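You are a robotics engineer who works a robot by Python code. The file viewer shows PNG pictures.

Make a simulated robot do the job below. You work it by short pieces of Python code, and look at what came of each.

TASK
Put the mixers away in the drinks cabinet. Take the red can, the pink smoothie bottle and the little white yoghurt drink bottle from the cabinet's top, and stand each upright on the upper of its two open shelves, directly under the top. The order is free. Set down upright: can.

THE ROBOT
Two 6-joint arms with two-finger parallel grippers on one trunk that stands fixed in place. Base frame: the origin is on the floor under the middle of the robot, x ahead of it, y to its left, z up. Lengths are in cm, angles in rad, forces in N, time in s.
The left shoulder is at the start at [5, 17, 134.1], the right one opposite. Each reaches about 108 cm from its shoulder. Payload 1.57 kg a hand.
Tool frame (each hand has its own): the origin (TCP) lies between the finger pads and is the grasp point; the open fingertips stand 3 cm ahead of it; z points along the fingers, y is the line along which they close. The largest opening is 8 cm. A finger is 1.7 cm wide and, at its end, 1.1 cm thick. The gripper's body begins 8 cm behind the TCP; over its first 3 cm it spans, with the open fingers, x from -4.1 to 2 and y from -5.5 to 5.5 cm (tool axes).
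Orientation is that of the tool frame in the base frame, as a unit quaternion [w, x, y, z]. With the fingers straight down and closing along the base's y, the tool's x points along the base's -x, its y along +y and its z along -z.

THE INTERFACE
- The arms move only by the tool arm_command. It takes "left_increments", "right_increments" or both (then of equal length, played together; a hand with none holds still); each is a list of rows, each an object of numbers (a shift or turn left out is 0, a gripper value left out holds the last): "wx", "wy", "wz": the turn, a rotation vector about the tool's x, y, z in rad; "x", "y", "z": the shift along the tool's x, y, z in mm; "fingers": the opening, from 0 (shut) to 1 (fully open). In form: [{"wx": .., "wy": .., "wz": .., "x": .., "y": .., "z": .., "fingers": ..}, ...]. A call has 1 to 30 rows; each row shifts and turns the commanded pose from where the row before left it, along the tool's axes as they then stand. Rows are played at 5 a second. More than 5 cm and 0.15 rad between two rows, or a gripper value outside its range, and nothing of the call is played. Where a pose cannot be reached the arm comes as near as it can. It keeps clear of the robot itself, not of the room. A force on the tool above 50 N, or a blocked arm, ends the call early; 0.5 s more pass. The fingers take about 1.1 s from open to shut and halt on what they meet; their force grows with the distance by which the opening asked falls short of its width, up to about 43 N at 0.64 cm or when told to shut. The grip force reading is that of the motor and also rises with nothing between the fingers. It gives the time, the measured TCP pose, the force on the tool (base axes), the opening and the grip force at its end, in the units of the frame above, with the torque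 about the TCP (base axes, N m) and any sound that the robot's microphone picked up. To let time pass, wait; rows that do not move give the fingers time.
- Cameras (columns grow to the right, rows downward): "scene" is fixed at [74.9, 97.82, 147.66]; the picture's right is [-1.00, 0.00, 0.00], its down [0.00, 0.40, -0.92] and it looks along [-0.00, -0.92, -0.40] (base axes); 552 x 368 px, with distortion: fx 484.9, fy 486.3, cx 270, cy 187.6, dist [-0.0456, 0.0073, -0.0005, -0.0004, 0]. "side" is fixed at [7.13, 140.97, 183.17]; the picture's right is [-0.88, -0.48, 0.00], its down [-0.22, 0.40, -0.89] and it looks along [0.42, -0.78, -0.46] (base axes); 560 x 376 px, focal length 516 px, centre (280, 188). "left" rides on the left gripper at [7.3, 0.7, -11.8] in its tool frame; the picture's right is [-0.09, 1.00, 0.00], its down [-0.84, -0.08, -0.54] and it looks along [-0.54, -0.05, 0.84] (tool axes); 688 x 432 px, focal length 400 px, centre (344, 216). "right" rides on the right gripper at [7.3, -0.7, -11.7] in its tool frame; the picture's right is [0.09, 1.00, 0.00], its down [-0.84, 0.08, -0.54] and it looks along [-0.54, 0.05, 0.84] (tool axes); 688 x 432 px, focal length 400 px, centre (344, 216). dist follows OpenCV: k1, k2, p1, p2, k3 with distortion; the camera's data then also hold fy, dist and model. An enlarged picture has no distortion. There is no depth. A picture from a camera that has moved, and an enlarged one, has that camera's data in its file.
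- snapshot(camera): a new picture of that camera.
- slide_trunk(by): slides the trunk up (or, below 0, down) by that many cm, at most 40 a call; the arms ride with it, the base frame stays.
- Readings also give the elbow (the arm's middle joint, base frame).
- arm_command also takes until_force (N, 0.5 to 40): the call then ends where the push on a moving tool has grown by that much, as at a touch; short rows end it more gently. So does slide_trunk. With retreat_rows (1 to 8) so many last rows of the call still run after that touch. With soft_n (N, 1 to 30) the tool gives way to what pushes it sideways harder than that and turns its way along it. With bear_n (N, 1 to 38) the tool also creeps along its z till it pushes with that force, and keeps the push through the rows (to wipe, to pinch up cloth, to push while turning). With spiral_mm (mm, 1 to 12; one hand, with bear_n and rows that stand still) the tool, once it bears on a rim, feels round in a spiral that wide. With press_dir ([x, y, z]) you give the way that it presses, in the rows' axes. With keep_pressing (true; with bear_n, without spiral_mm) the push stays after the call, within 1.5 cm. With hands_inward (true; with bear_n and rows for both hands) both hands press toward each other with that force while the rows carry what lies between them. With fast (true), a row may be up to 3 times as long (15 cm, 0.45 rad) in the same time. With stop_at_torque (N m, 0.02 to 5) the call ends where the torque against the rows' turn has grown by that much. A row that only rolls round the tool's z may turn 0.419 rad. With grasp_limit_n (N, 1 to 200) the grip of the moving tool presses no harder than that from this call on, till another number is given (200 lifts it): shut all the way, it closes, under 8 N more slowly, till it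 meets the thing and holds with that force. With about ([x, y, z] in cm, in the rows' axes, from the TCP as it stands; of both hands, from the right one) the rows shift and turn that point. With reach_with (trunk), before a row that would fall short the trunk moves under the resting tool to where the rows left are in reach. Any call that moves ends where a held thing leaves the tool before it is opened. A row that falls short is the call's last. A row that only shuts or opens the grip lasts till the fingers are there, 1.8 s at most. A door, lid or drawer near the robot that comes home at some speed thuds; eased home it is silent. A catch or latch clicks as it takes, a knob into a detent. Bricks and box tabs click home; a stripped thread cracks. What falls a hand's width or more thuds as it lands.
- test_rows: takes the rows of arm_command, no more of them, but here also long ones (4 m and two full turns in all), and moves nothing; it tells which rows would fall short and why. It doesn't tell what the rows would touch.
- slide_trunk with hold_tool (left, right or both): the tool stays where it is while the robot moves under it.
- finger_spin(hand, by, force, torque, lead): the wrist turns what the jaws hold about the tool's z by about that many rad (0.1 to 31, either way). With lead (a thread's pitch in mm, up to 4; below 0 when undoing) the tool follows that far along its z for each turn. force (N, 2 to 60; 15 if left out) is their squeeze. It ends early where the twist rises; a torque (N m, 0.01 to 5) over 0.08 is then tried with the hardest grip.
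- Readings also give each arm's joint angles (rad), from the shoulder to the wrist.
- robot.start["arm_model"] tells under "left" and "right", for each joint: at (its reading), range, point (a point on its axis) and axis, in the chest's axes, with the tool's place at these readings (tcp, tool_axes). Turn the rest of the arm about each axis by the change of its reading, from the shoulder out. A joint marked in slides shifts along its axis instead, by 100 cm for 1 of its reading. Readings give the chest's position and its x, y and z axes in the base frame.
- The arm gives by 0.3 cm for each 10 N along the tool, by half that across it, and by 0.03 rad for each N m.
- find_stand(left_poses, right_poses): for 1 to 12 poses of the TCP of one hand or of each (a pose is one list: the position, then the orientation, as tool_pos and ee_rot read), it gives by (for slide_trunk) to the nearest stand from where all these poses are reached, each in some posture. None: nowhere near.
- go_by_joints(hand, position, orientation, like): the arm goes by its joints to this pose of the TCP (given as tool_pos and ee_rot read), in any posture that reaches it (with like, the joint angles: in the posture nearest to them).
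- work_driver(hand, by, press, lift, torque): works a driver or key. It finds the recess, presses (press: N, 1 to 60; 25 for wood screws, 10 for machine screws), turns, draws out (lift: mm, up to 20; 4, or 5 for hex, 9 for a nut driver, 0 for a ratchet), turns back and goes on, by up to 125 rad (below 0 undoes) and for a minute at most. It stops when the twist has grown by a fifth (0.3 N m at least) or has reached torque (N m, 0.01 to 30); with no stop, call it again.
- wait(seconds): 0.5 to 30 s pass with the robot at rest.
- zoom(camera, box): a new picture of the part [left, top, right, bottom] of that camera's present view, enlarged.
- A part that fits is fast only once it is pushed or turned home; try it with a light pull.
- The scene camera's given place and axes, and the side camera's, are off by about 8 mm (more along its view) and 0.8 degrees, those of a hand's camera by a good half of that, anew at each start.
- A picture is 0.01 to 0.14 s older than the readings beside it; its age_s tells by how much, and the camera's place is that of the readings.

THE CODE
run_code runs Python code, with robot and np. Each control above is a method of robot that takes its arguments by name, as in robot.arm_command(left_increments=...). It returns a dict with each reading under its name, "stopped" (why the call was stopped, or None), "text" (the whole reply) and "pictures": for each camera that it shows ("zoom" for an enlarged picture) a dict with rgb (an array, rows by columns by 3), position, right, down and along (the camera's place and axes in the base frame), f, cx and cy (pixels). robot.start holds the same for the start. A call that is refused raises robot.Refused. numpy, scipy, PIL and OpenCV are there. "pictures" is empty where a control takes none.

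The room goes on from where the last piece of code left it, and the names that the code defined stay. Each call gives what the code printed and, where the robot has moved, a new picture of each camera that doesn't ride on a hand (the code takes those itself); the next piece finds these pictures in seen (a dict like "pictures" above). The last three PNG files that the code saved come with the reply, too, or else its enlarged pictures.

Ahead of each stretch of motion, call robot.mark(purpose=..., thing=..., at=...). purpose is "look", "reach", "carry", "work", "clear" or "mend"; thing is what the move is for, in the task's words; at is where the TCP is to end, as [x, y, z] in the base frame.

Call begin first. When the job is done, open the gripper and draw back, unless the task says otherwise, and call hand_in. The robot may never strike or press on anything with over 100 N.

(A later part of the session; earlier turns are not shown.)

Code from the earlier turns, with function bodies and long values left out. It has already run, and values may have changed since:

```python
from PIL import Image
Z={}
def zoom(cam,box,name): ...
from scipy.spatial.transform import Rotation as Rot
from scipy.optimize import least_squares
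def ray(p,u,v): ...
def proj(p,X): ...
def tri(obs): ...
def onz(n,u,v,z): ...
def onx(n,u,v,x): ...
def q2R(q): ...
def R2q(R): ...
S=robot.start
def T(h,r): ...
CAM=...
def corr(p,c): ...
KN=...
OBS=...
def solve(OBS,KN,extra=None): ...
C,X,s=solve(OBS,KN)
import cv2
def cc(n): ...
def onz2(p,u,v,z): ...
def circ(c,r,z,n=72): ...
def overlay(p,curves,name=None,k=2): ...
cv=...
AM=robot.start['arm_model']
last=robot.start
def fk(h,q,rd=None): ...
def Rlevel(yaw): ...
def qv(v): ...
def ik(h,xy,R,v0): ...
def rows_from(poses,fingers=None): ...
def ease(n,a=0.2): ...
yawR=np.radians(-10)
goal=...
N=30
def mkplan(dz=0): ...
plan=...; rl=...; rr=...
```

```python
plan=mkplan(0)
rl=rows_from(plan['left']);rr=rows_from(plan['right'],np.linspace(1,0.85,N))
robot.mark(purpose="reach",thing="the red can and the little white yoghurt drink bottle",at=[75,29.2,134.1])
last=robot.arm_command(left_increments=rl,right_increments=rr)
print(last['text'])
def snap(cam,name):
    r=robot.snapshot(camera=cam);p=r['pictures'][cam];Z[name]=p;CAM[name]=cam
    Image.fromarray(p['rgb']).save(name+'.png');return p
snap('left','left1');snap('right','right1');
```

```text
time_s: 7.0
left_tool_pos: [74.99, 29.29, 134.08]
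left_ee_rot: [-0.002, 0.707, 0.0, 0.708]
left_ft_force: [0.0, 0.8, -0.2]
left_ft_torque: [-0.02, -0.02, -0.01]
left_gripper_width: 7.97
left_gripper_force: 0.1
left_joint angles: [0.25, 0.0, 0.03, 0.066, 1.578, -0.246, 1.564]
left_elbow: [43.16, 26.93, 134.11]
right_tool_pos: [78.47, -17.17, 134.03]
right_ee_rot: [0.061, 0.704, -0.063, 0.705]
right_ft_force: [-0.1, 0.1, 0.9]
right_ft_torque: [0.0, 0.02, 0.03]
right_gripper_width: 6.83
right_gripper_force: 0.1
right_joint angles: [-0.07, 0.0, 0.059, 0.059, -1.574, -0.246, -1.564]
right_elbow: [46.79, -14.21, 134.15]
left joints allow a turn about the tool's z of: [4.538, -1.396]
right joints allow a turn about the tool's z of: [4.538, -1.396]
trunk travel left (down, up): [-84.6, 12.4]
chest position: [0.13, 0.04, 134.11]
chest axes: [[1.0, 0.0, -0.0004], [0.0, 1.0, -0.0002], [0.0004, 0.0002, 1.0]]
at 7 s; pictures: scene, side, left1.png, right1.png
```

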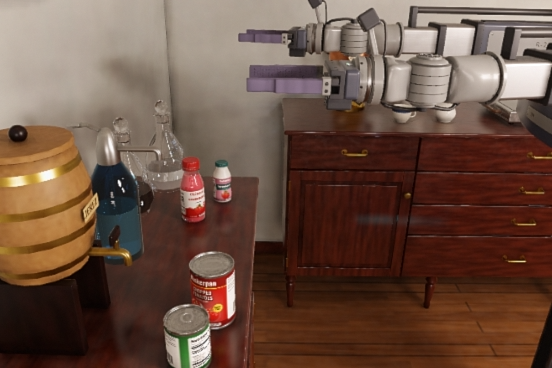

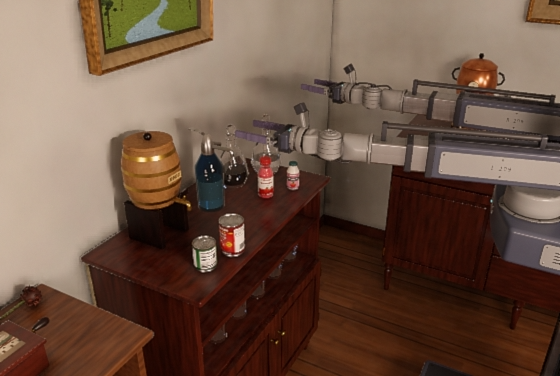

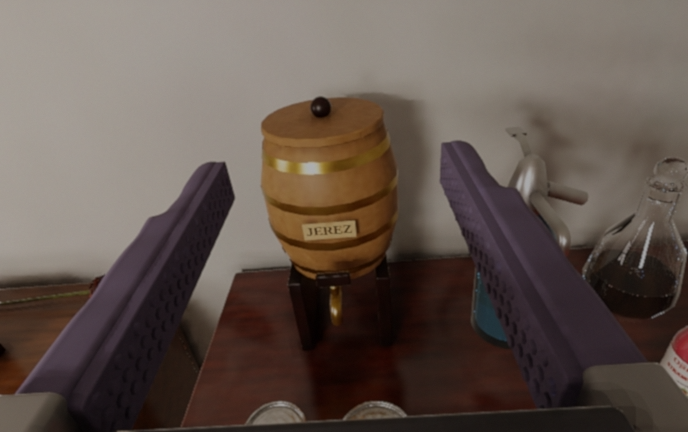

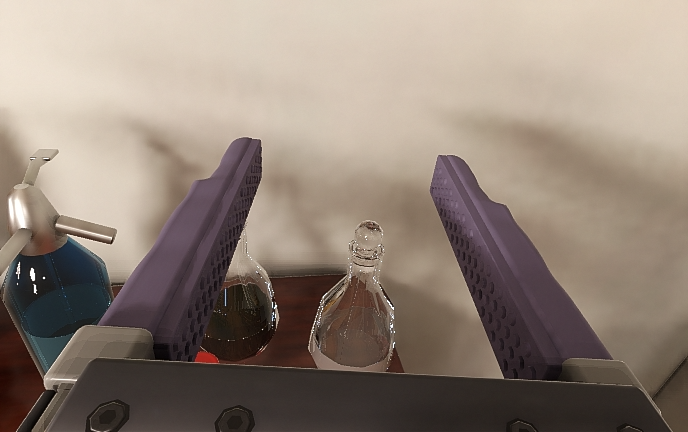

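```python
p=zoom("scene",[235,0,535,130],"z16");CAM['z16']='scene'
zoom("side",[190,140,320,280],"z17");CAM['z17']='side'
pl,Rl=T('left',last)
cv=[]
for dz in (-5,-4,0,7.3,10):
    cv.append(np.array([pl+[3,0,dz],pl+[-40,0,dz]]))
for dx in (0,-8,-11.8,-22):
    cv.append(np.array([pl+[dx,0,-6],pl+[dx,0,11]]))
overlay(cc('z16'),cv,'o1.png');
```

```text
z16 (372, 552, 3) {'position': array([ 74.9 ,  97.82, 147.66]), 'right': array([-1.e+00,  2.e-04,  0.e+00]), 'down': array([ 1.000e-04,  4.023e-01, -9.155e-01]), 'along': array([-2.000e-04, -9.155e-01, -4.023e-01]), 'f': 875.9, 'cx': 63.5, 'cy': 353.8, 'age_s': 0.089}
z17 (376, 560, 3) {'position': array([  7.13, 140.97, 183.17]), 'right': array([-0.8795, -0.4758,  0.    ]), 'down': array([-0.2175,  0.402 , -0.8894]), 'along': array([ 0.4232, -0.7823, -0.457 ]), 'f': 1387.2, 'cx': 347.1, 'cy': 128.9, 'age_s': 0.07}
at 7 s; pictures: z16.png, z17.png, o1.png
```

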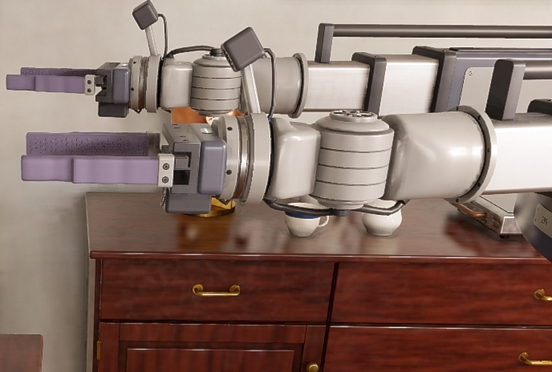

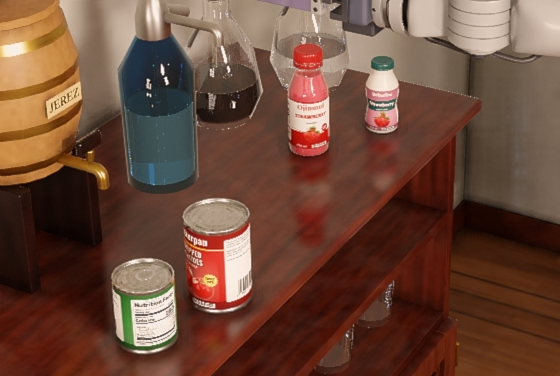

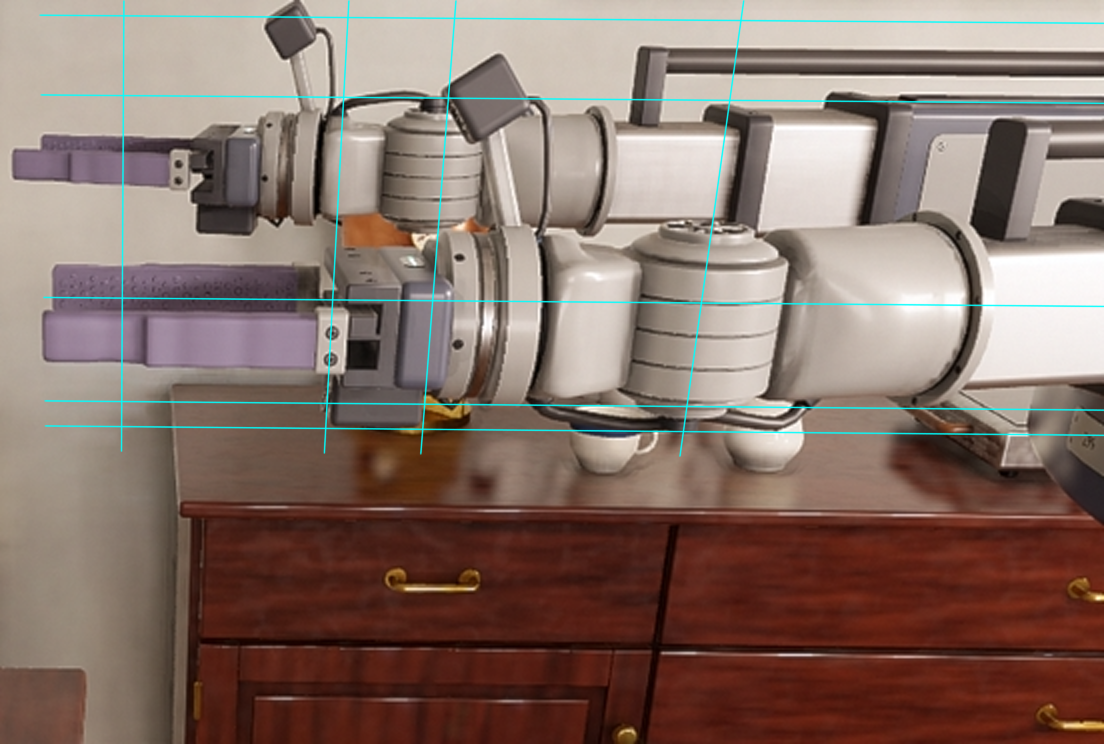

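```python
robot.mark(purpose="reach",thing="the red can and the little white yoghurt drink bottle",at=[75,29.3,98.3])
last=robot.slide_trunk(by=-35.75)
print(last['text'])
snap('left','left2');snap('right','right2');
```

```text
time_s: 11.4
left_tool_pos: [74.94, 29.33, 98.22]
left_ee_rot: [-0.001, 0.707, -0.001, 0.707]
left_ft_force: [0.0, 0.2, 0.7]
left_ft_torque: [-0.01, -0.01, 0.01]
left_gripper_width: 7.97
left_gripper_force: 0.0
left_joint angles: [0.25, 0.0, 0.03, 0.066, 1.573, -0.248, 1.567]
left_elbow: [43.27, 26.65, 98.27]
right_tool_pos: [78.44, -17.13, 98.36]
right_ee_rot: [0.062, 0.704, -0.064, 0.705]
right_ft_force: [-0.1, -0.3, 0.3]
right_ft_torque: [-0.02, 0.02, 0.02]
right_gripper_width: 6.83
right_gripper_force: 0.0
right_joint angles: [-0.07, 0.0, 0.059, 0.059, -1.578, -0.246, -1.56]
right_elbow: [46.98, -14.03, 98.4]
trunk travel left (down, up): [-48.9, 48.1]
chest position: [0.01, 0.05, 98.23]
chest axes: [[1.0, 0.0, -0.0004], [0.0, 1.0, -0.0002], [0.0004, 0.0002, 1.0]]
at 11 s; pictures: scene, side, left2.png, right2.png
```

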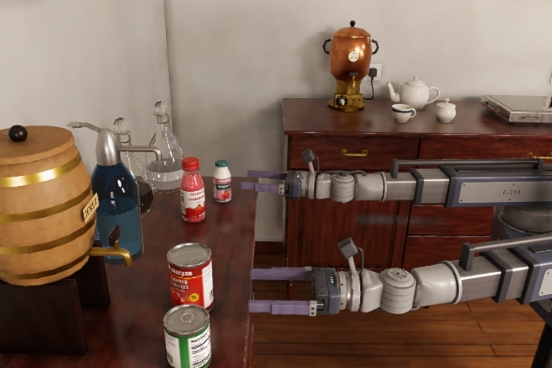

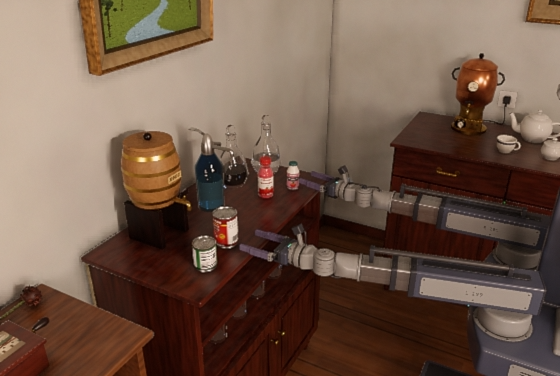

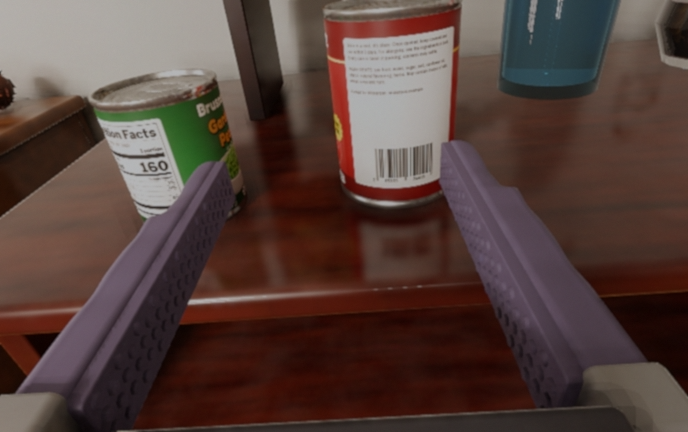

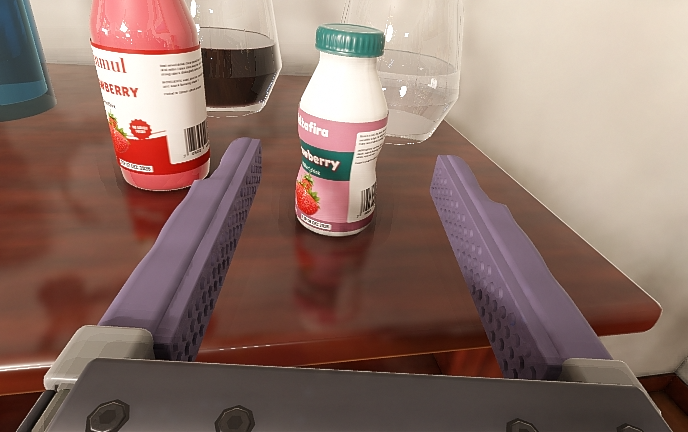

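```python
zoom("scene",[145,230,245,330],"z18");CAM['z18']='scene'
zoom("side",[185,195,285,275],"z19");CAM['z19']='side'
zoom("left",[230,0,560,230],"z20");CAM['z20']='left'
```

```text
z18 (372, 552, 3) {'position': array([ 74.9 ,  97.82, 147.66]), 'right': array([-1.e+00,  2.e-04,  0.e+00]), 'down': array([ 1.000e-04,  4.023e-01, -9.155e-01]), 'along': array([-2.000e-04, -9.155e-01, -4.023e-01]), 'f': 1792.0, 'cx': 554.5, 'cy': -156.5, 'age_s': 0.056}
z19 (376, 560, 3) {'position': array([  7.13, 140.97, 183.17]), 'right': array([-0.8795, -0.4758,  0.    ]), 'down': array([-0.2175,  0.402 , -0.8894]), 'along': array([ 0.4232, -0.7823, -0.457 ]), 'f': 2427.7, 'cx': 491.5, 'cy': -32.9, 'age_s': 0.104}
z20 (432, 688, 3) {'position': array([ 63.39,  28.59, 105.73]), 'right': array([ 0.0015, -0.9957, -0.0921]), 'down': array([-0.5417,  0.0766, -0.8371]), 'along': array([ 0.8406,  0.0512, -0.5392]), 'f': 751.3, 'cx': 248.2, 'cy': 405.7, 'age_s': 0.037}
at 11 s; pictures: z18.png, z19.png, z20.png
```

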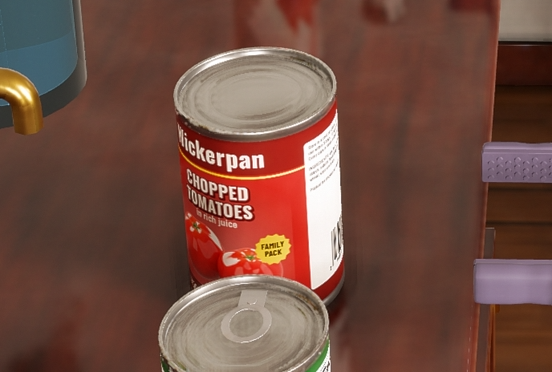

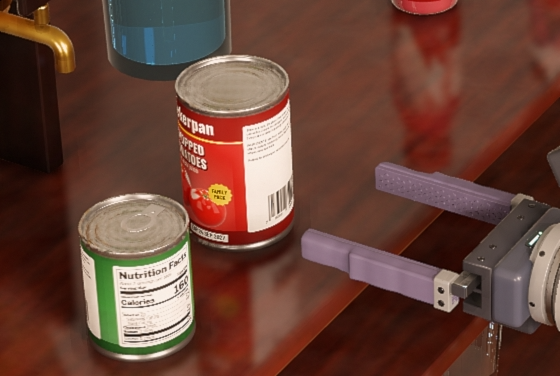

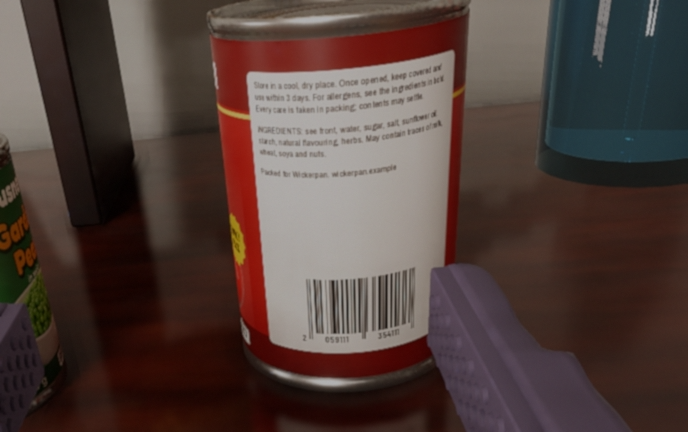

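```python
pl2,Rl2=T('left',last);pr2,Rr2=T('right',last)
def edge(n,u,v,w=8,ch=None):
    im=Z[n]['rgb'].astype(float);row=im[v-2:v+3,u-w:u+w+1].mean(0)
    g=np.linalg.norm(np.diff(row,axis=0),axis=1);i=g.argmax();lo=max(i-2,0);hi=min(i+3,len(g))
    return round(float(u-w+.5+(g[lo:hi]*np.arange(lo,hi)).sum()/g[lo:hi].sum()),1)
for v,u in [(45,212),(80,215),(130,221),(170,225),(300,238)]: print('L',v,edge('z20',u,v,6))
for v,u in [(30,468),(60,466),(120,463),(170,460),(230,457)]: print('R',v,edge('z20',u,v,6))
im=Z['z20']['rgb'];Image.fromarray(cv2.resize(np.clip(im[:,170:520]*1.6,0,255).astype(np.uint8),None,fx=2.5,fy=2.5,interpolation=cv2.INTER_CUBIC)).save('o1.png')
zoom("right",[230,5,470,250],"z21");CAM['z21']='right'
zoom("right",[60,0,300,210],"z22");CAM['z22']='right'
```

```text
L 45 210.7
L 80 214.9
L 130 219.5
L 170 224.2
L 300 238.6
R 30 467.6
R 60 466.0
R 120 462.3
R 170 459.7
R 230 456.3
z21 (432, 688, 3) {'position': array([ 67.1 , -14.53, 105.62]), 'right': array([-0.1745, -0.9808,  0.0879]), 'down': array([-0.5463,  0.0222, -0.8373]), 'along': array([ 0.8193, -0.1941, -0.5396]), 'f': 705.3, 'cx': 333.4, 'cy': 372.0, 'age_s': 0.027}
z22 (432, 688, 3) {'position': array([ 67.1 , -14.53, 105.62]), 'right': array([-0.1745, -0.9808,  0.0879]), 'down': array([-0.5463,  0.0222, -0.8373]), 'along': array([ 0.8193, -0.1941, -0.5396]), 'f': 822.9, 'cx': 681.4, 'cy': 444.3, 'age_s': 0.027}
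at 11 s; pictures: o1.png, z21.png, z22.png
```

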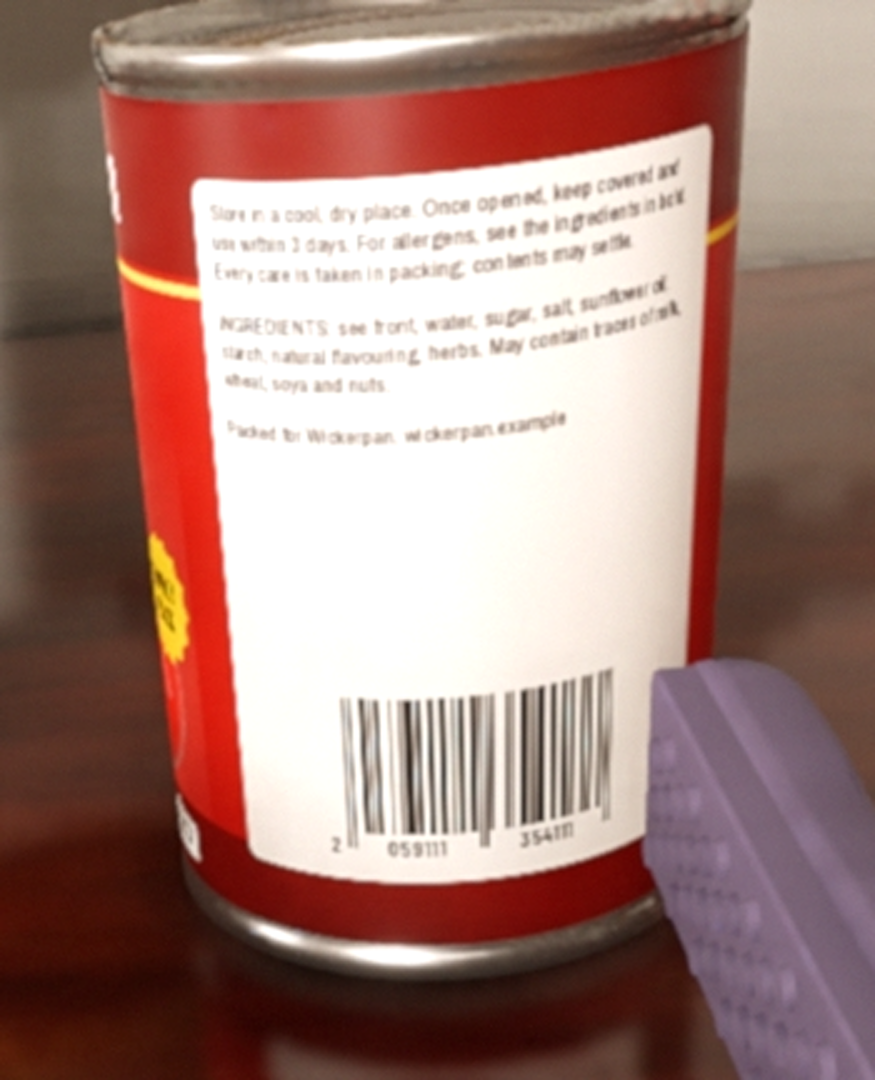

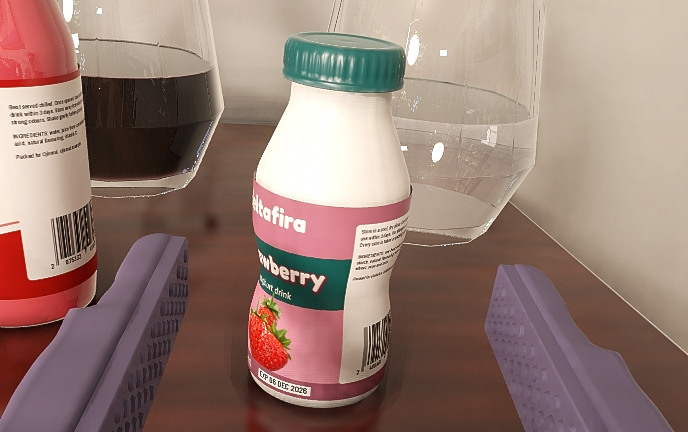

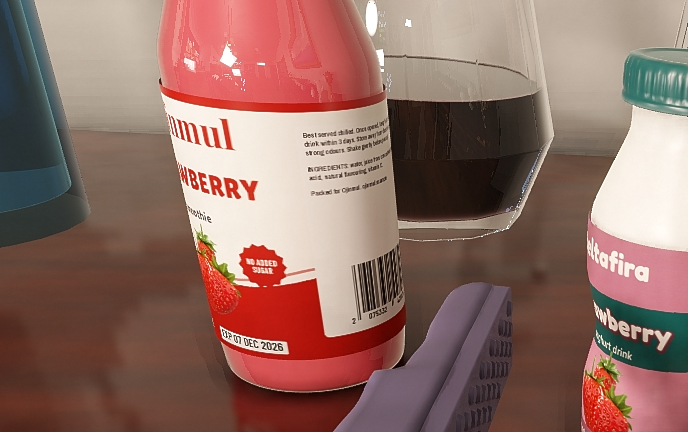

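```python
OBS['red2']=[('z18',255,91),('z19',232,83)]
OBS['green']=[('z2',211,235),('z4',181,201),('z7',480,287),('left2',154,88),('z19',133,222)]
OBS['yog']=[('z1',319,82),('z5',297,99),('z21',345,41)]
OBS['smo']=[('z1',204,74),('z17',308,49)]
KN2=KN+[('z19',302,246,pl2+Rl2@[0,-5.0,3]),('z19',376,178,pl2+Rl2@[0,4,3]),('z18',483,167,pl2+Rl2@[0,4,3]),('z18',474,287,pl2+Rl2@[0,-5.0,3]),
        ('z21',188,238,pr2+Rr2@[.8,-3.415,3]),('z21',498,265,pr2+Rr2@[.8,3.415,3])]
def sdist(p,u,v,c):
    o,d=ray(p,u,v);d2=d[:2]/np.linalg.norm(d[:2]);e=np.array(c[:2])-o[:2]
    return d2[0]*e[1]-d2[1]*e[0]
SIL={'red2':[('z20',210.7,45),('z20',219.5,130),('z20',238.6,300),('z20',467.6,30),('z20',462.3,120),('z20',456.3,230),('z18',177,140),('z18',189,270),('z18',338,120),('z18',343,260),('z19',177,110),('z19',183,200),('z19',290,110),('z19',294,210)],
     'smo':[('z22',162,100),('z22',214,320),('z22',386,105),('z22',404,300),('z1',165,190),('z1',171,270),('z1',256,190),('z1',258,265)],
     'yog':[('z21',254,190),('z21',411,200),('z1',287,140),('z1',355,140)]}
def extra(X,cc):
    r=[]
    for k,L in SIL.items():
        d=np.array([abs(sdist(cc[n],u,v,X[k])) for n,u,v in L]);sg=np.array([.04 if CAM[n] in('left','right') else .08 for n,u,v in L])
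        r+=list((d-np.average(d,weights=sg**-2))/sg)
    r.append((X['red2'][2]-X['red'][2])/.05)
    return r
C,X,s=solve(OBS,KN2,extra)
for k,L in SIL.items(): print(k,np.round([abs(sdist(cc(n),u,v,X[k])) for n,u,v in L],2))
print(s.fun.round(1))
cv=[circ(X['red2'],3.7,X['red2'][2]),circ(X['red2'],3.65,92.4),circ(X['smo'],2.5,92.4),circ(X['yog'],1.6,X['yog'][2]),circ(X['yog'],2.0,92.4),circ(X['yog'],2.3,98.3)]
overlay(cc('z20'),cv[:2],'o1.png');overlay(cc('z21'),cv[2:],'o2.png');overlay(cc('z18'),cv[:2],'o3.png');
```

```text
cost 24.058787067479486 92
scene [ 0.467 -0.165  1.094 -0.009 -0.004 -0.012]
side [-0.159 -0.028  0.892  0.001  0.003  0.002]
left [ 0.454 -0.091  1.02  -0.004 -0.002 -0.004]
right [-0.192  0.327  0.377  0.004  0.    -0.002]
red [ 84.17  29.07 102.85] [0.1 0.1 0.1]
green [ 86.93  39.44 100.04] [0.1  0.07 0.08]
yog [ 87.39 -18.56 102.47] [0.15 0.05 0.07]
cornR [ 78.57 -34.6   91.48] [0.16 0.15 0.15]
cornL [78.51 54.05 91.48] [0.13 0.12 0.16]
knobL [78.03 12.07 42.69] [0.27 0.32 0.44]
knobR [78.19  6.74 42.7 ] [0.27 0.33 0.44]
smo [ 93.4   -8.01 107.  ] [0.13 0.09 0.16]
shelfL [81.98 50.78 72.31] [0.19 0.16 0.29]
shelfR [ 82.27 -31.46  72.34] [0.24 0.24 0.29]
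doorR [ 80.45 -32.3   51.9 ] [0.3  0.35 0.51]
red2 [ 88.47  26.01 102.85] [0.1  0.05 0.1 ]
red2 [3.68 3.68 3.65 3.66 3.66 3.69 3.7  3.69 3.75 3.67 3.71 3.72 3.73 3.7 ]
smo [2.83 2.81 2.83 2.81 2.85 2.84 2.89 2.77]
yog [2.31 2.34 2.35 2.35]
[ 0.8 -0.3  0.7 -0.9 -0.4 -1.2 -0.3 -0.   0.6  0.1  0.3  0.2  1.4 -0.3
  1.2 -0.7 -0.4 -0.8 -0.6  1.   0.4  0.7  0.  -0.4  0.5  1.   0.3  0.2
 -0.3  0.9 -0.3 -0.6  0.1  0.2  0.2  0.5  0.2 -0.3  0.6  1.4  0.1 -0.2
 -0.1 -0.6  0.6  0.3 -0.4  0.1  0.5 -0.2  0.1 -0.  -0.   0.  -0.  -0.
 -0.5 -0.   0.1 -0.4 -0.4 -0.   0.2  0.   0.1 -0.4  0.1  0.7 -0.4 -0.
 -0.4  0.1 -1.3 -1.  -0.1 -0.7 -0.1  0.5 -0.1  0.  -0.2 -0.1 -0.  -0.1
 -0.1 -0.5  0.   0.6  0.9 -1.3  1.2  1.3 -0.9 -0.6 -0.7 -0.1  0.2  0.7
  0.8  0.9  0.3  0.7 -0.3  0.7  0.3 -0.7 -0.6 -0.6  0.  -1.3  0.2  0.3
  0.1  0.4  0.3  0.5  0.2  0.5 -0.7 -1.7 -0.5 -1.4 -0.   0.2  0.  -0.1
  0.1 -0.7 -0.6 -0.4  0.3  0.2  0.1  0.8 -0.1  0.3  0.5  0.6  0.2  0.1
 -0.3  0.3 -0.4  0.3  0.2  0.8 -0.6 -0.4  0.2  0.2  0.2 -0. ]
at 11 s; pictures: o1.png, o2.png, o3.png
```

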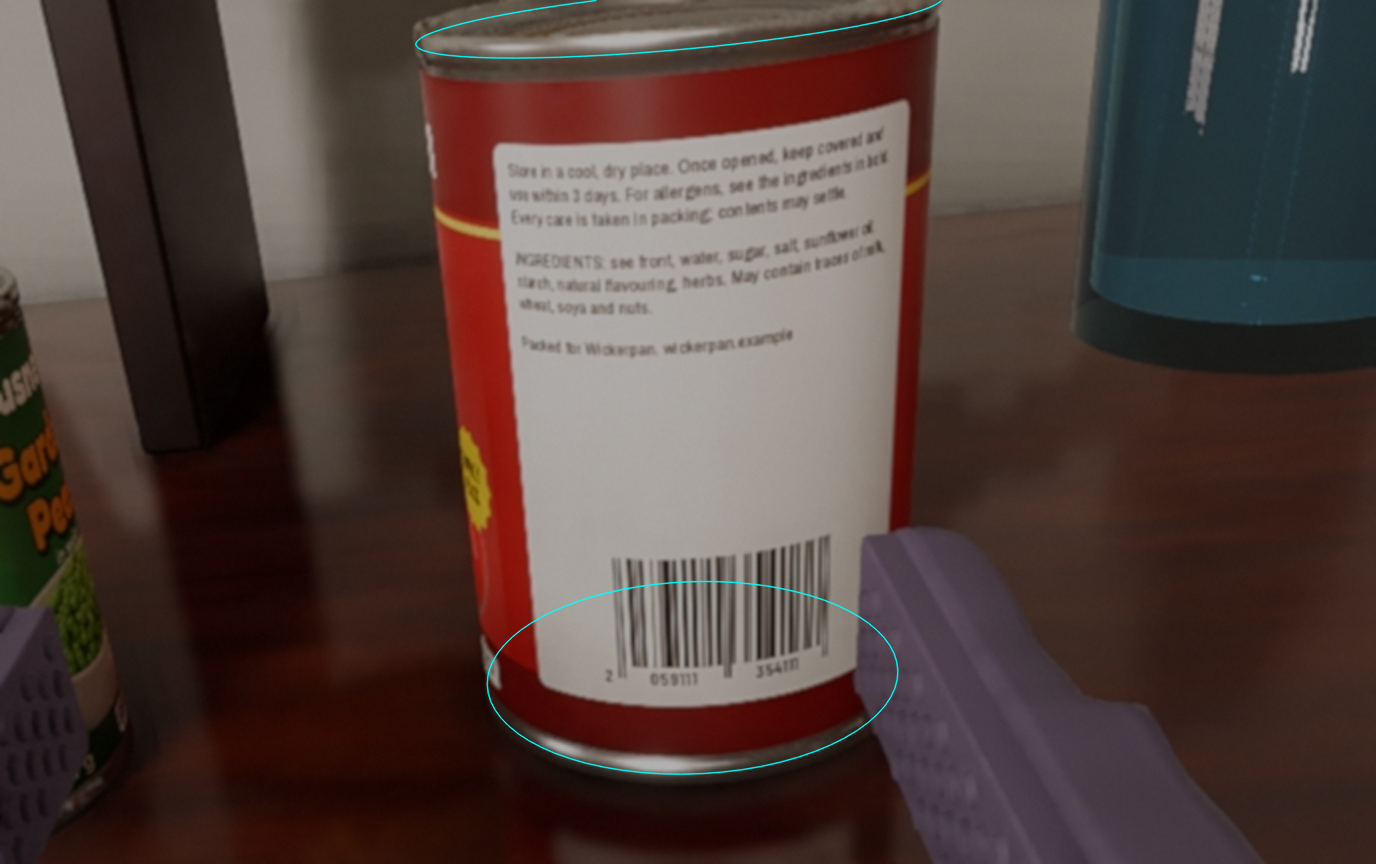

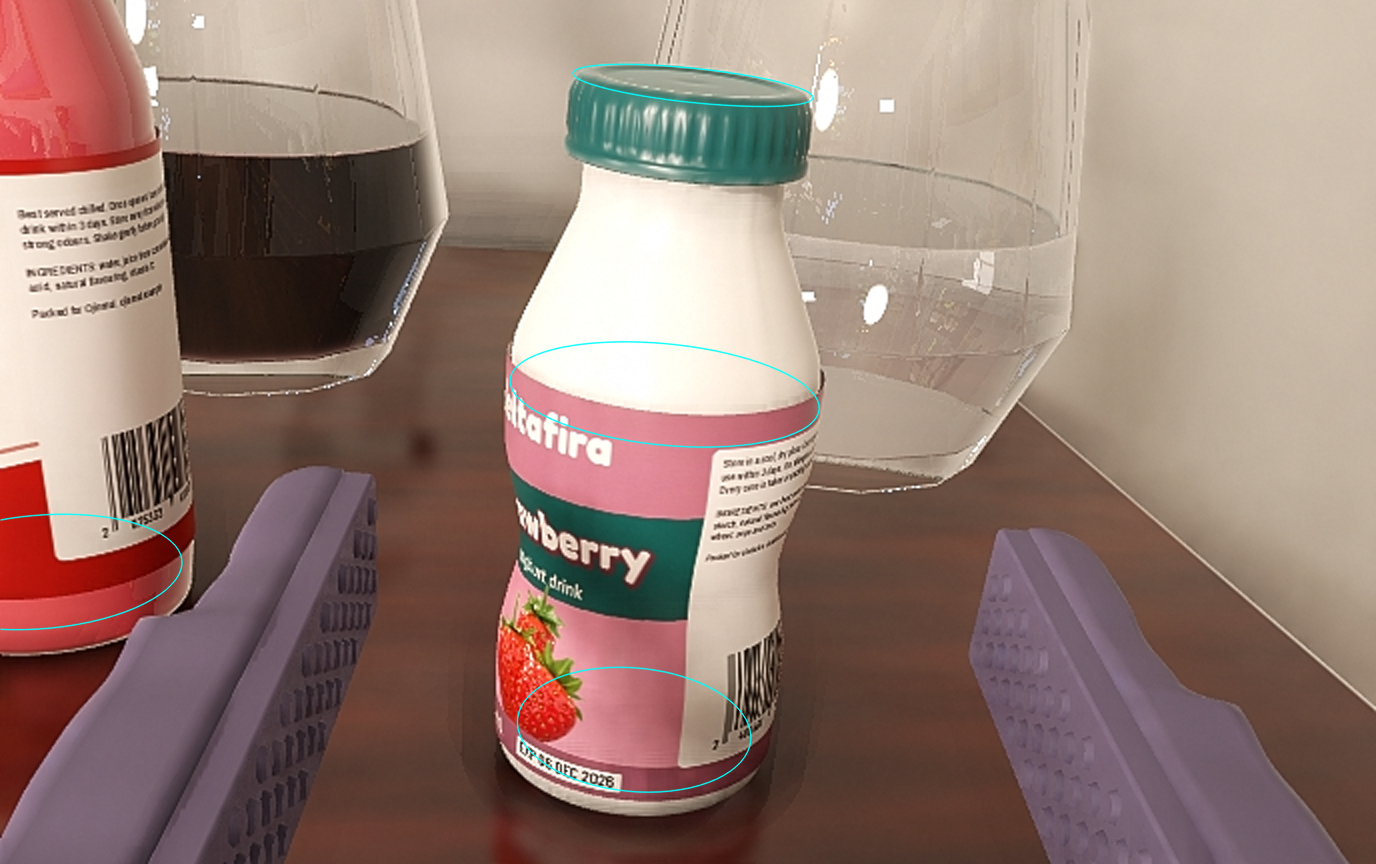

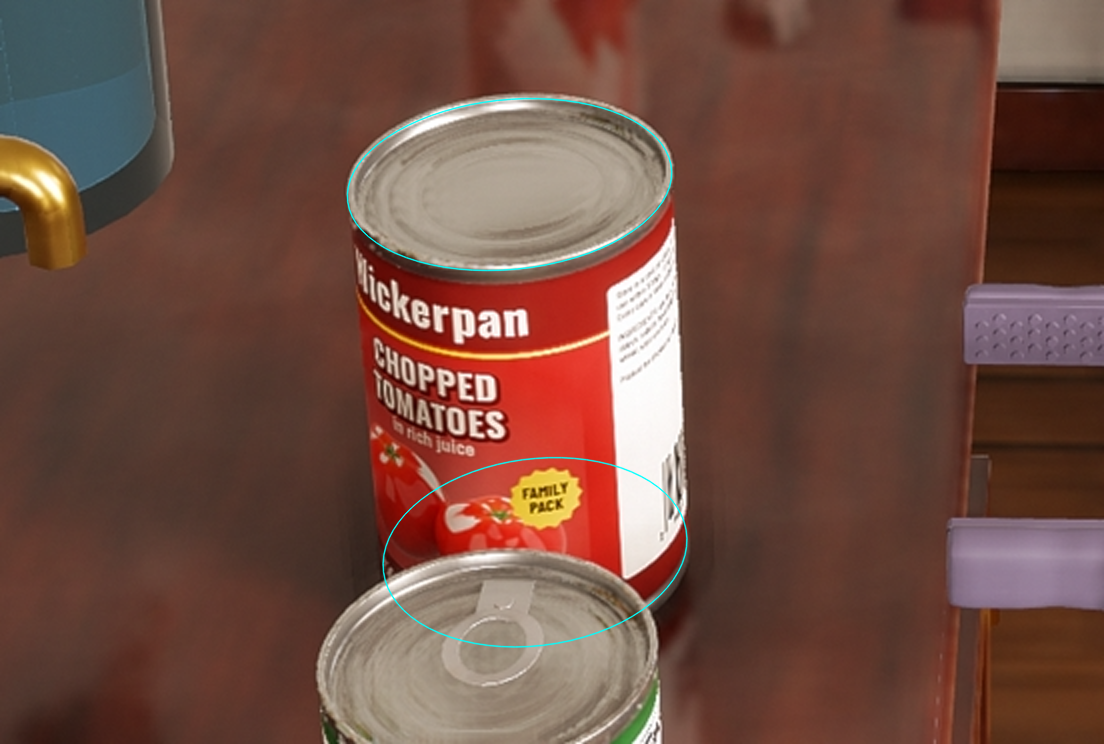

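```python
from scipy.interpolate import CubicHermiteSpline
def yaw_of(R): return float(np.arctan2(R[1,2],R[0,2]))
def dirv(a): return np.array([np.cos(a),np.sin(a)])
def path(h,xy1,yaw1,n,t0=None,t1=None,fing=None,a=.3):
    p0,R0=T(h,last);y0=yaw_of(R0);xy1=np.array(xy1,float);L=np.linalg.norm(xy1-p0[:2]);d=xy1-p0[:2]
    sp=CubicHermiteSpline([0,1],[p0[:2],xy1],[d if t0 is None else np.array(t0)*L,d if t1 is None else np.array(t1)*L])
    poses=[(np.r_[sp(s_),p0[2]],Rlevel(y0+(yaw1-y0)*s_)) for s_ in ease(n,a)]
    f=None
    if fing is not None: f=np.linspace(last[h+'_gripper_width']/8,fing,n+1)[1:].clip(0,1)
    return rows_from(poses,f)
def show(r):
    for k in ['stopped','time_s','left_tool_pos','left_ee_rot','left_ft_force','left_gripper_width','left_gripper_force','left_joint angles','right_tool_pos','right_ee_rot','right_ft_force','right_gripper_width','right_gripper_force','right_joint angles','chest position']: print(k,r.get(k))
    for l in r['text'].split('\n'):
        if 'sound' in l or 'heard' in l or 'short' in l: print(l)
yawL=np.radians(-6)
can=X['red2'][:2].copy();yog=X['yog'][:2].copy();smo=X['smo'][:2].copy()
tl=can-5.5*dirv(yawL);tr=yog-4.5*dirv(yawR)
rl=path('left',tl,yawL,8,t0=dirv(np.radians(-25)),t1=dirv(yawL));rr=path('right',tr,yawR,8,t1=dirv(yawR))
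t=robot.test_rows(left_increments=rl,right_increments=rr)['text'];print(t,tl,tr)
if 'every row' in t:
    robot.mark(purpose="reach",thing="the red can and the little white yoghurt drink bottle",at=[*map(float,tl),98.2])
    last=robot.arm_command(left_increments=rl,right_increments=rr);show(last)
    snap('left','left3');snap('right','right3')
```

```text
every row is in reach [82.9996758  26.58911886] [ 82.95521751 -17.77462771]
stopped None
time_s 13.8
left_tool_pos [82.91, 26.61, 98.25]
left_ee_rot [0.037, 0.706, -0.037, 0.706]
left_ft_force [0.9, -0.3, 0.3]
left_gripper_width 7.97
left_gripper_force 0.0
left_joint angles [0.208, 0.0, 0.068, 0.105, 1.571, -0.311, 1.571]
right_tool_pos [83.02, -17.76, 98.26]
right_ee_rot [0.058, 0.704, -0.06, 0.705]
right_ft_force [-0.6, -0.1, 0.0]
right_gripper_width 6.83
right_gripper_force 0.1
right_joint angles [-0.051, 0.0, 0.082, 0.082, -1.576, -0.218, -1.562]
chest position [0.02, 0.05, 98.26]
at 14 s; pictures: scene, side, left3.png, right3.png
```

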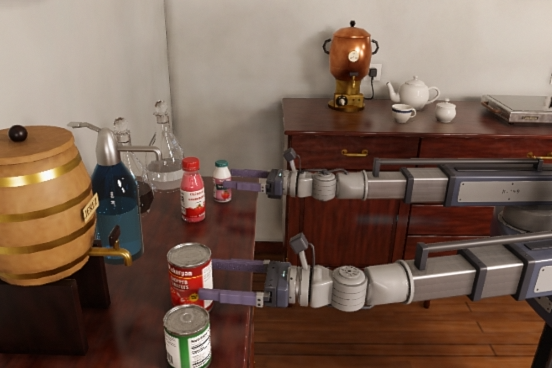

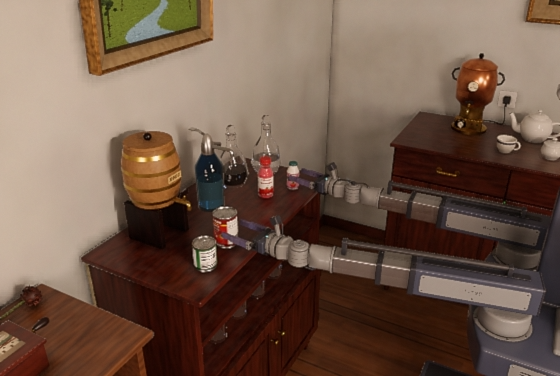

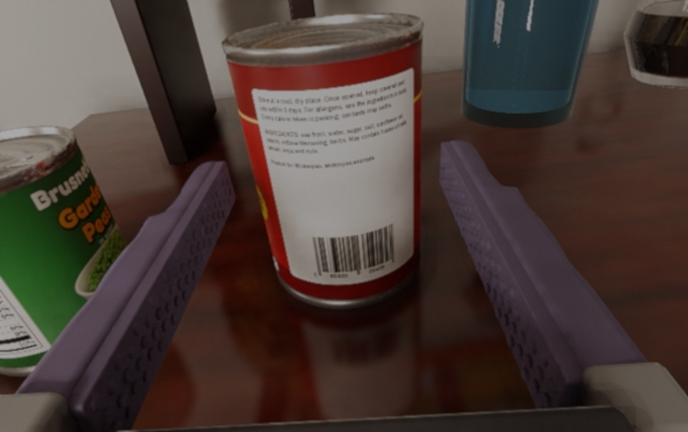

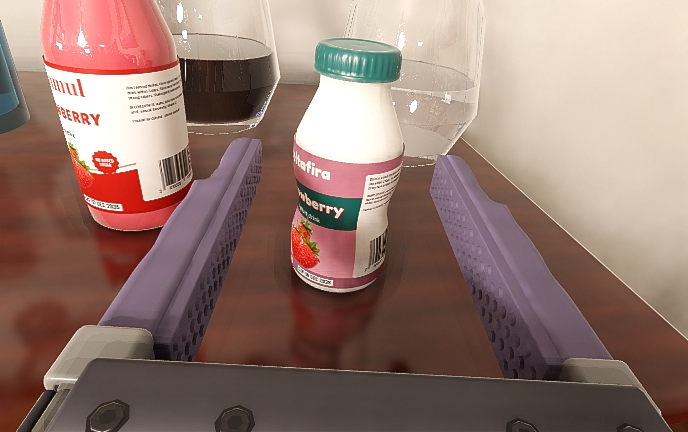

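```python
def axis_from(n,pts,h,r):
    p=cc(n)
    f=lambda c:[abs(sdist(p,u,v,c))-r for u,v in pts]
    p0,R0=T(h,last);c=least_squares(f,p0[:2]+5*R0[:2,2])
    print(n,c.x.round(2),np.round(c.fun,2),'in tool',(R0.T@(np.r_[c.x,p0[2]]-p0)).round(2));return c.x
pts=[(edge('left3',u,v,6),v) for u,v in [(231,75),(238,110),(245,140),(422,55),(422,90),(421,130)]];print(pts)
can3=axis_from('left3',pts,'left',3.67)
pts=[(edge('right3',u,v,5),v) for u,v in [(293,152),(404,160)]];print(pts)
yog3=axis_from('right3',pts,'right',2.33)
```

```text
[(230.4, 75), (239.4, 110), (245.3, 140), (421.3, 55), (419.9, 90), (420.4, 130)]
left3 [88.61 25.97] [ 0.   -0.02  0.02  0.01 -0.03  0.02] in tool [-0.    0.05  5.73]
[(293.3, 152), (401.7, 160)]
right3 [ 87.36 -18.55] [-0. -0.] in tool [-0.01  0.06  4.41]
at 14 s; pictures: none, as the robot has not moved
```

```python
can=np.array([88.58,25.98]);yog=np.array([87.38,-18.55])
rl=path('left',can,yawL,7);rr=path('right',yog,yawR,7,fing=0.76)
robot.mark(purpose="reach",thing="the red can and the little white yoghurt drink bottle",at=[88.6,26.0,98.2])
last=robot.arm_command(left_increments=rl,right_increments=rr,until_force=6);show(last)
if not last['stopped']:
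    last=robot.arm_command(left_increments=[{'fingers':0}],right_increments=[{'fingers':0}],grasp_limit_n=22);show(last)
snap('left','left4');snap('right','right4');
```

```text
stopped None
time_s 17.8
left_tool_pos [88.78, 25.92, 98.37]
left_ee_rot [0.035, 0.706, -0.035, 0.707]
left_ft_force [0.6, -0.6, 0.3]
left_gripper_width 7.97
left_gripper_force 0.0
left_joint angles [0.178, 0.0, 0.096, 0.131, 1.583, -0.281, 1.56]
right_tool_pos [87.39, -18.59, 98.29]
right_ee_rot [0.062, 0.704, -0.063, 0.705]
right_ft_force [0.2, -0.1, 0.1]
right_gripper_width 6.12
right_gripper_force 0.1
right_joint angles [-0.037, 0.0, 0.103, 0.103, -1.58, -0.213, -1.562]
chest position [0.04, 0.05, 98.26]
stopped None
time_s 19.3
left_tool_pos [88.73, 25.92, 98.41]
left_ee_rot [0.037, 0.705, -0.035, 0.708]
left_ft_force [1.4, 0.0, 1.7]
left_gripper_width 7.44
left_gripper_force 19.1
left_joint angles [0.178, 0.0, 0.096, 0.131, 1.588, -0.281, 1.557]
right_tool_pos [87.35, -18.61, 98.29]
right_ee_rot [0.063, 0.704, -0.062, 0.705]
right_ft_force [-0.2, -0.1, 1.8]
right_gripper_width 4.42
right_gripper_force 21.2
right_joint angles [-0.037, 0.0, 0.103, 0.103, -1.578, -0.213, -1.566]
chest position [0.03, 0.05, 98.26]
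at 19 s; pictures: scene, side, left4.png, right4.png
```

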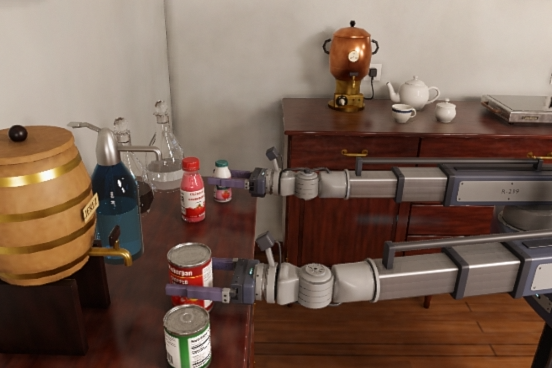

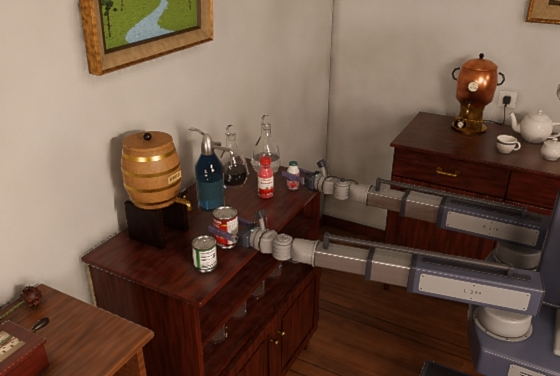

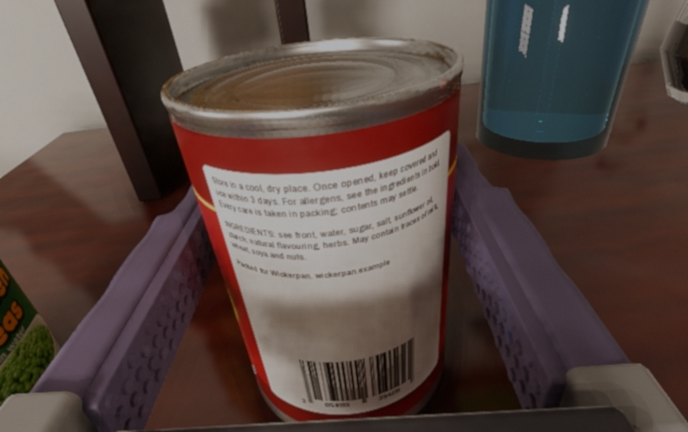

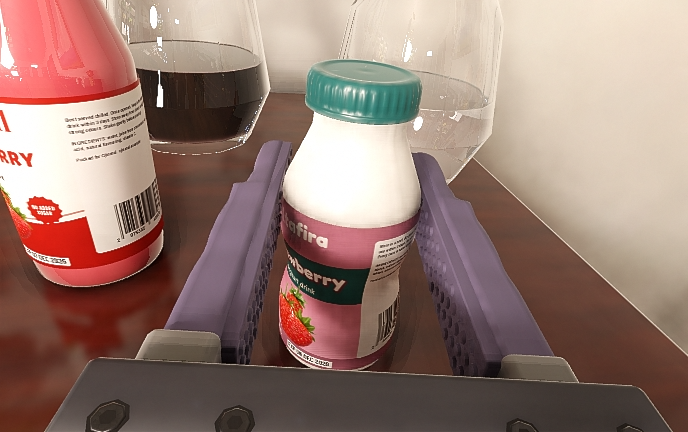

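```python
zg={'left':last['left_tool_pos'][2],'right':last['right_tool_pos'][2],'chest':last['chest position'][2]}
robot.mark(purpose="carry",thing="the red can and the little white yoghurt drink bottle",at=[72,27.7,100.3])
last=robot.slide_trunk(by=2.0);show(last)
if not last['stopped'] and last['left_gripper_width']>7 and last['right_gripper_width']>4:
    rl=path('left',can-16.7*dirv(yawL),yawL,12);rr=path('right',yog-15.2*dirv(yawR),yawR,12)
    t=robot.test_rows(left_increments=rl,right_increments=rr)['text'];print(t)
    if 'every row' in t:
        last=robot.arm_command(left_increments=rl,right_increments=rr);show(last)
snap('left','left5');snap('right','right5');
```

```text
stopped None
time_s 20.2
left_tool_pos [88.62, 25.9, 100.31]
left_ee_rot [0.036, 0.706, -0.035, 0.707]
left_ft_force [-0.2, 0.8, -4.5]
left_gripper_width 7.44
left_gripper_force 18.7
left_joint angles [0.178, 0.0, 0.096, 0.131, 1.585, -0.281, 1.559]
right_tool_pos [87.34, -18.56, 100.29]
right_ee_rot [0.062, 0.704, -0.062, 0.704]
right_ft_force [0.7, 0.2, -0.9]
right_gripper_width 4.42
right_gripper_force 20.8
right_joint angles [-0.037, 0.0, 0.103, 0.103, -1.576, -0.213, -1.566]
chest position [0.0, 0.01, 100.34]
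every row is in reach
stopped None
time_s 23.4
left_tool_pos [72.05, 27.85, 100.42]
left_ee_rot [0.039, 0.705, -0.038, 0.708]
left_ft_force [0.6, -0.4, -4.2]
left_gripper_width 7.44
left_gripper_force 18.8
left_joint angles [0.284, 0.0, 0.017, 0.051, 1.583, -0.394, 1.562]
right_tool_pos [72.35, -15.98, 100.33]
right_ee_rot [0.064, 0.705, -0.062, 0.704]
right_ft_force [-0.5, 1.3, -0.2]
right_gripper_width 4.42
right_gripper_force 21.2
right_joint angles [-0.106, 0.0, 0.03, 0.03, -1.573, -0.283, -1.571]
chest position [-0.01, -0.03, 100.32]
at 23 s; pictures: scene, side, left5.png, right5.png
```

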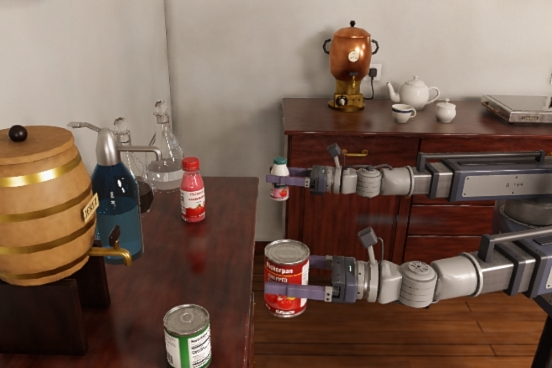

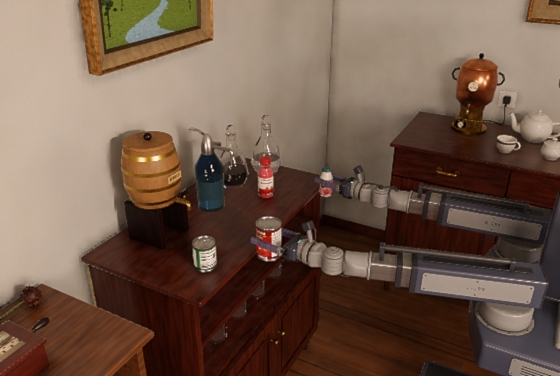

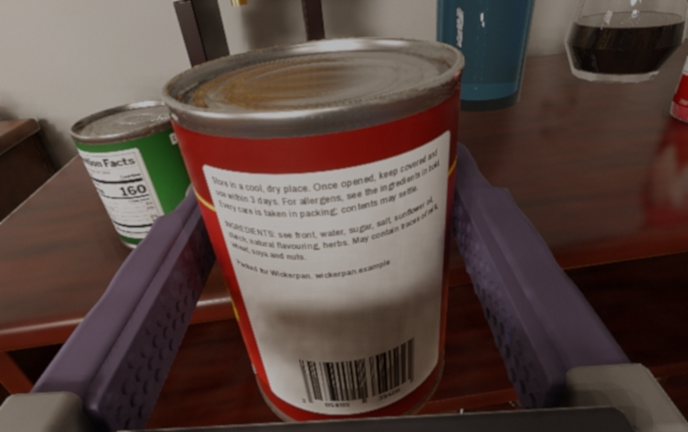

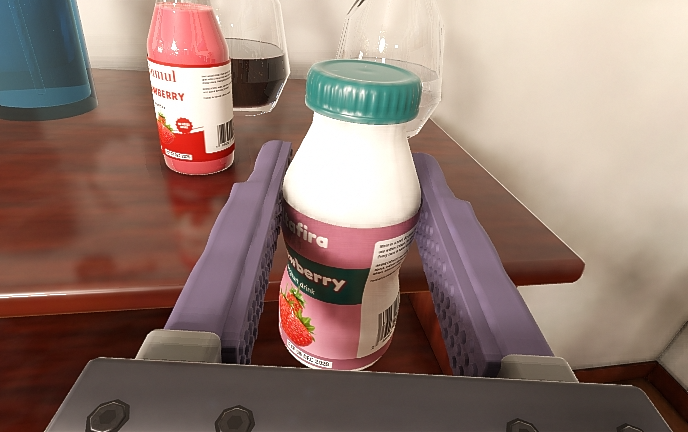

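```python
robot.mark(purpose="carry",thing="the red can and the little white yoghurt drink bottle",at=[72,27.8,80.5])
last=robot.slide_trunk(by=-19.8);show(last)
for c in('left','right'):
    p=snap(c,c+'6');Image.fromarray((255*(p['rgb']/255.)**.6).astype(np.uint8)).save(c+'6.png')
zoom("side",[190,190,350,330],"z23");CAM['z23']='side'
```

```text
stopped None
time_s 26.2
left_tool_pos [71.98, 27.64, 80.55]
left_ee_rot [0.04, 0.705, -0.039, 0.707]
left_ft_force [0.0, 0.6, -4.5]
left_gripper_width 7.44
left_gripper_force 18.6
left_joint angles [0.284, 0.0, 0.017, 0.051, 1.581, -0.394, 1.562]
right_tool_pos [72.41, -15.74, 80.59]
right_ee_rot [0.062, 0.704, -0.062, 0.705]
right_ft_force [0.5, 0.3, -0.7]
right_gripper_width 4.42
right_gripper_force 20.5
right_joint angles [-0.108, 0.0, 0.03, 0.03, -1.574, -0.284, -1.567]
chest position [0.1, 0.05, 80.56]
z23 (376, 560, 3) {'position': array([  7.13, 140.97, 183.17]), 'right': array([-0.8795, -0.4758,  0.    ]), 'down': array([-0.2175,  0.402 , -0.8894]), 'along': array([ 0.4232, -0.7823, -0.457 ]), 'f': 1387.2, 'cx': 306.9, 'cy': -5.4, 'age_s': 0.055}
at 26 s; pictures: scene, side, left6.png, right6.png, z23.png
```

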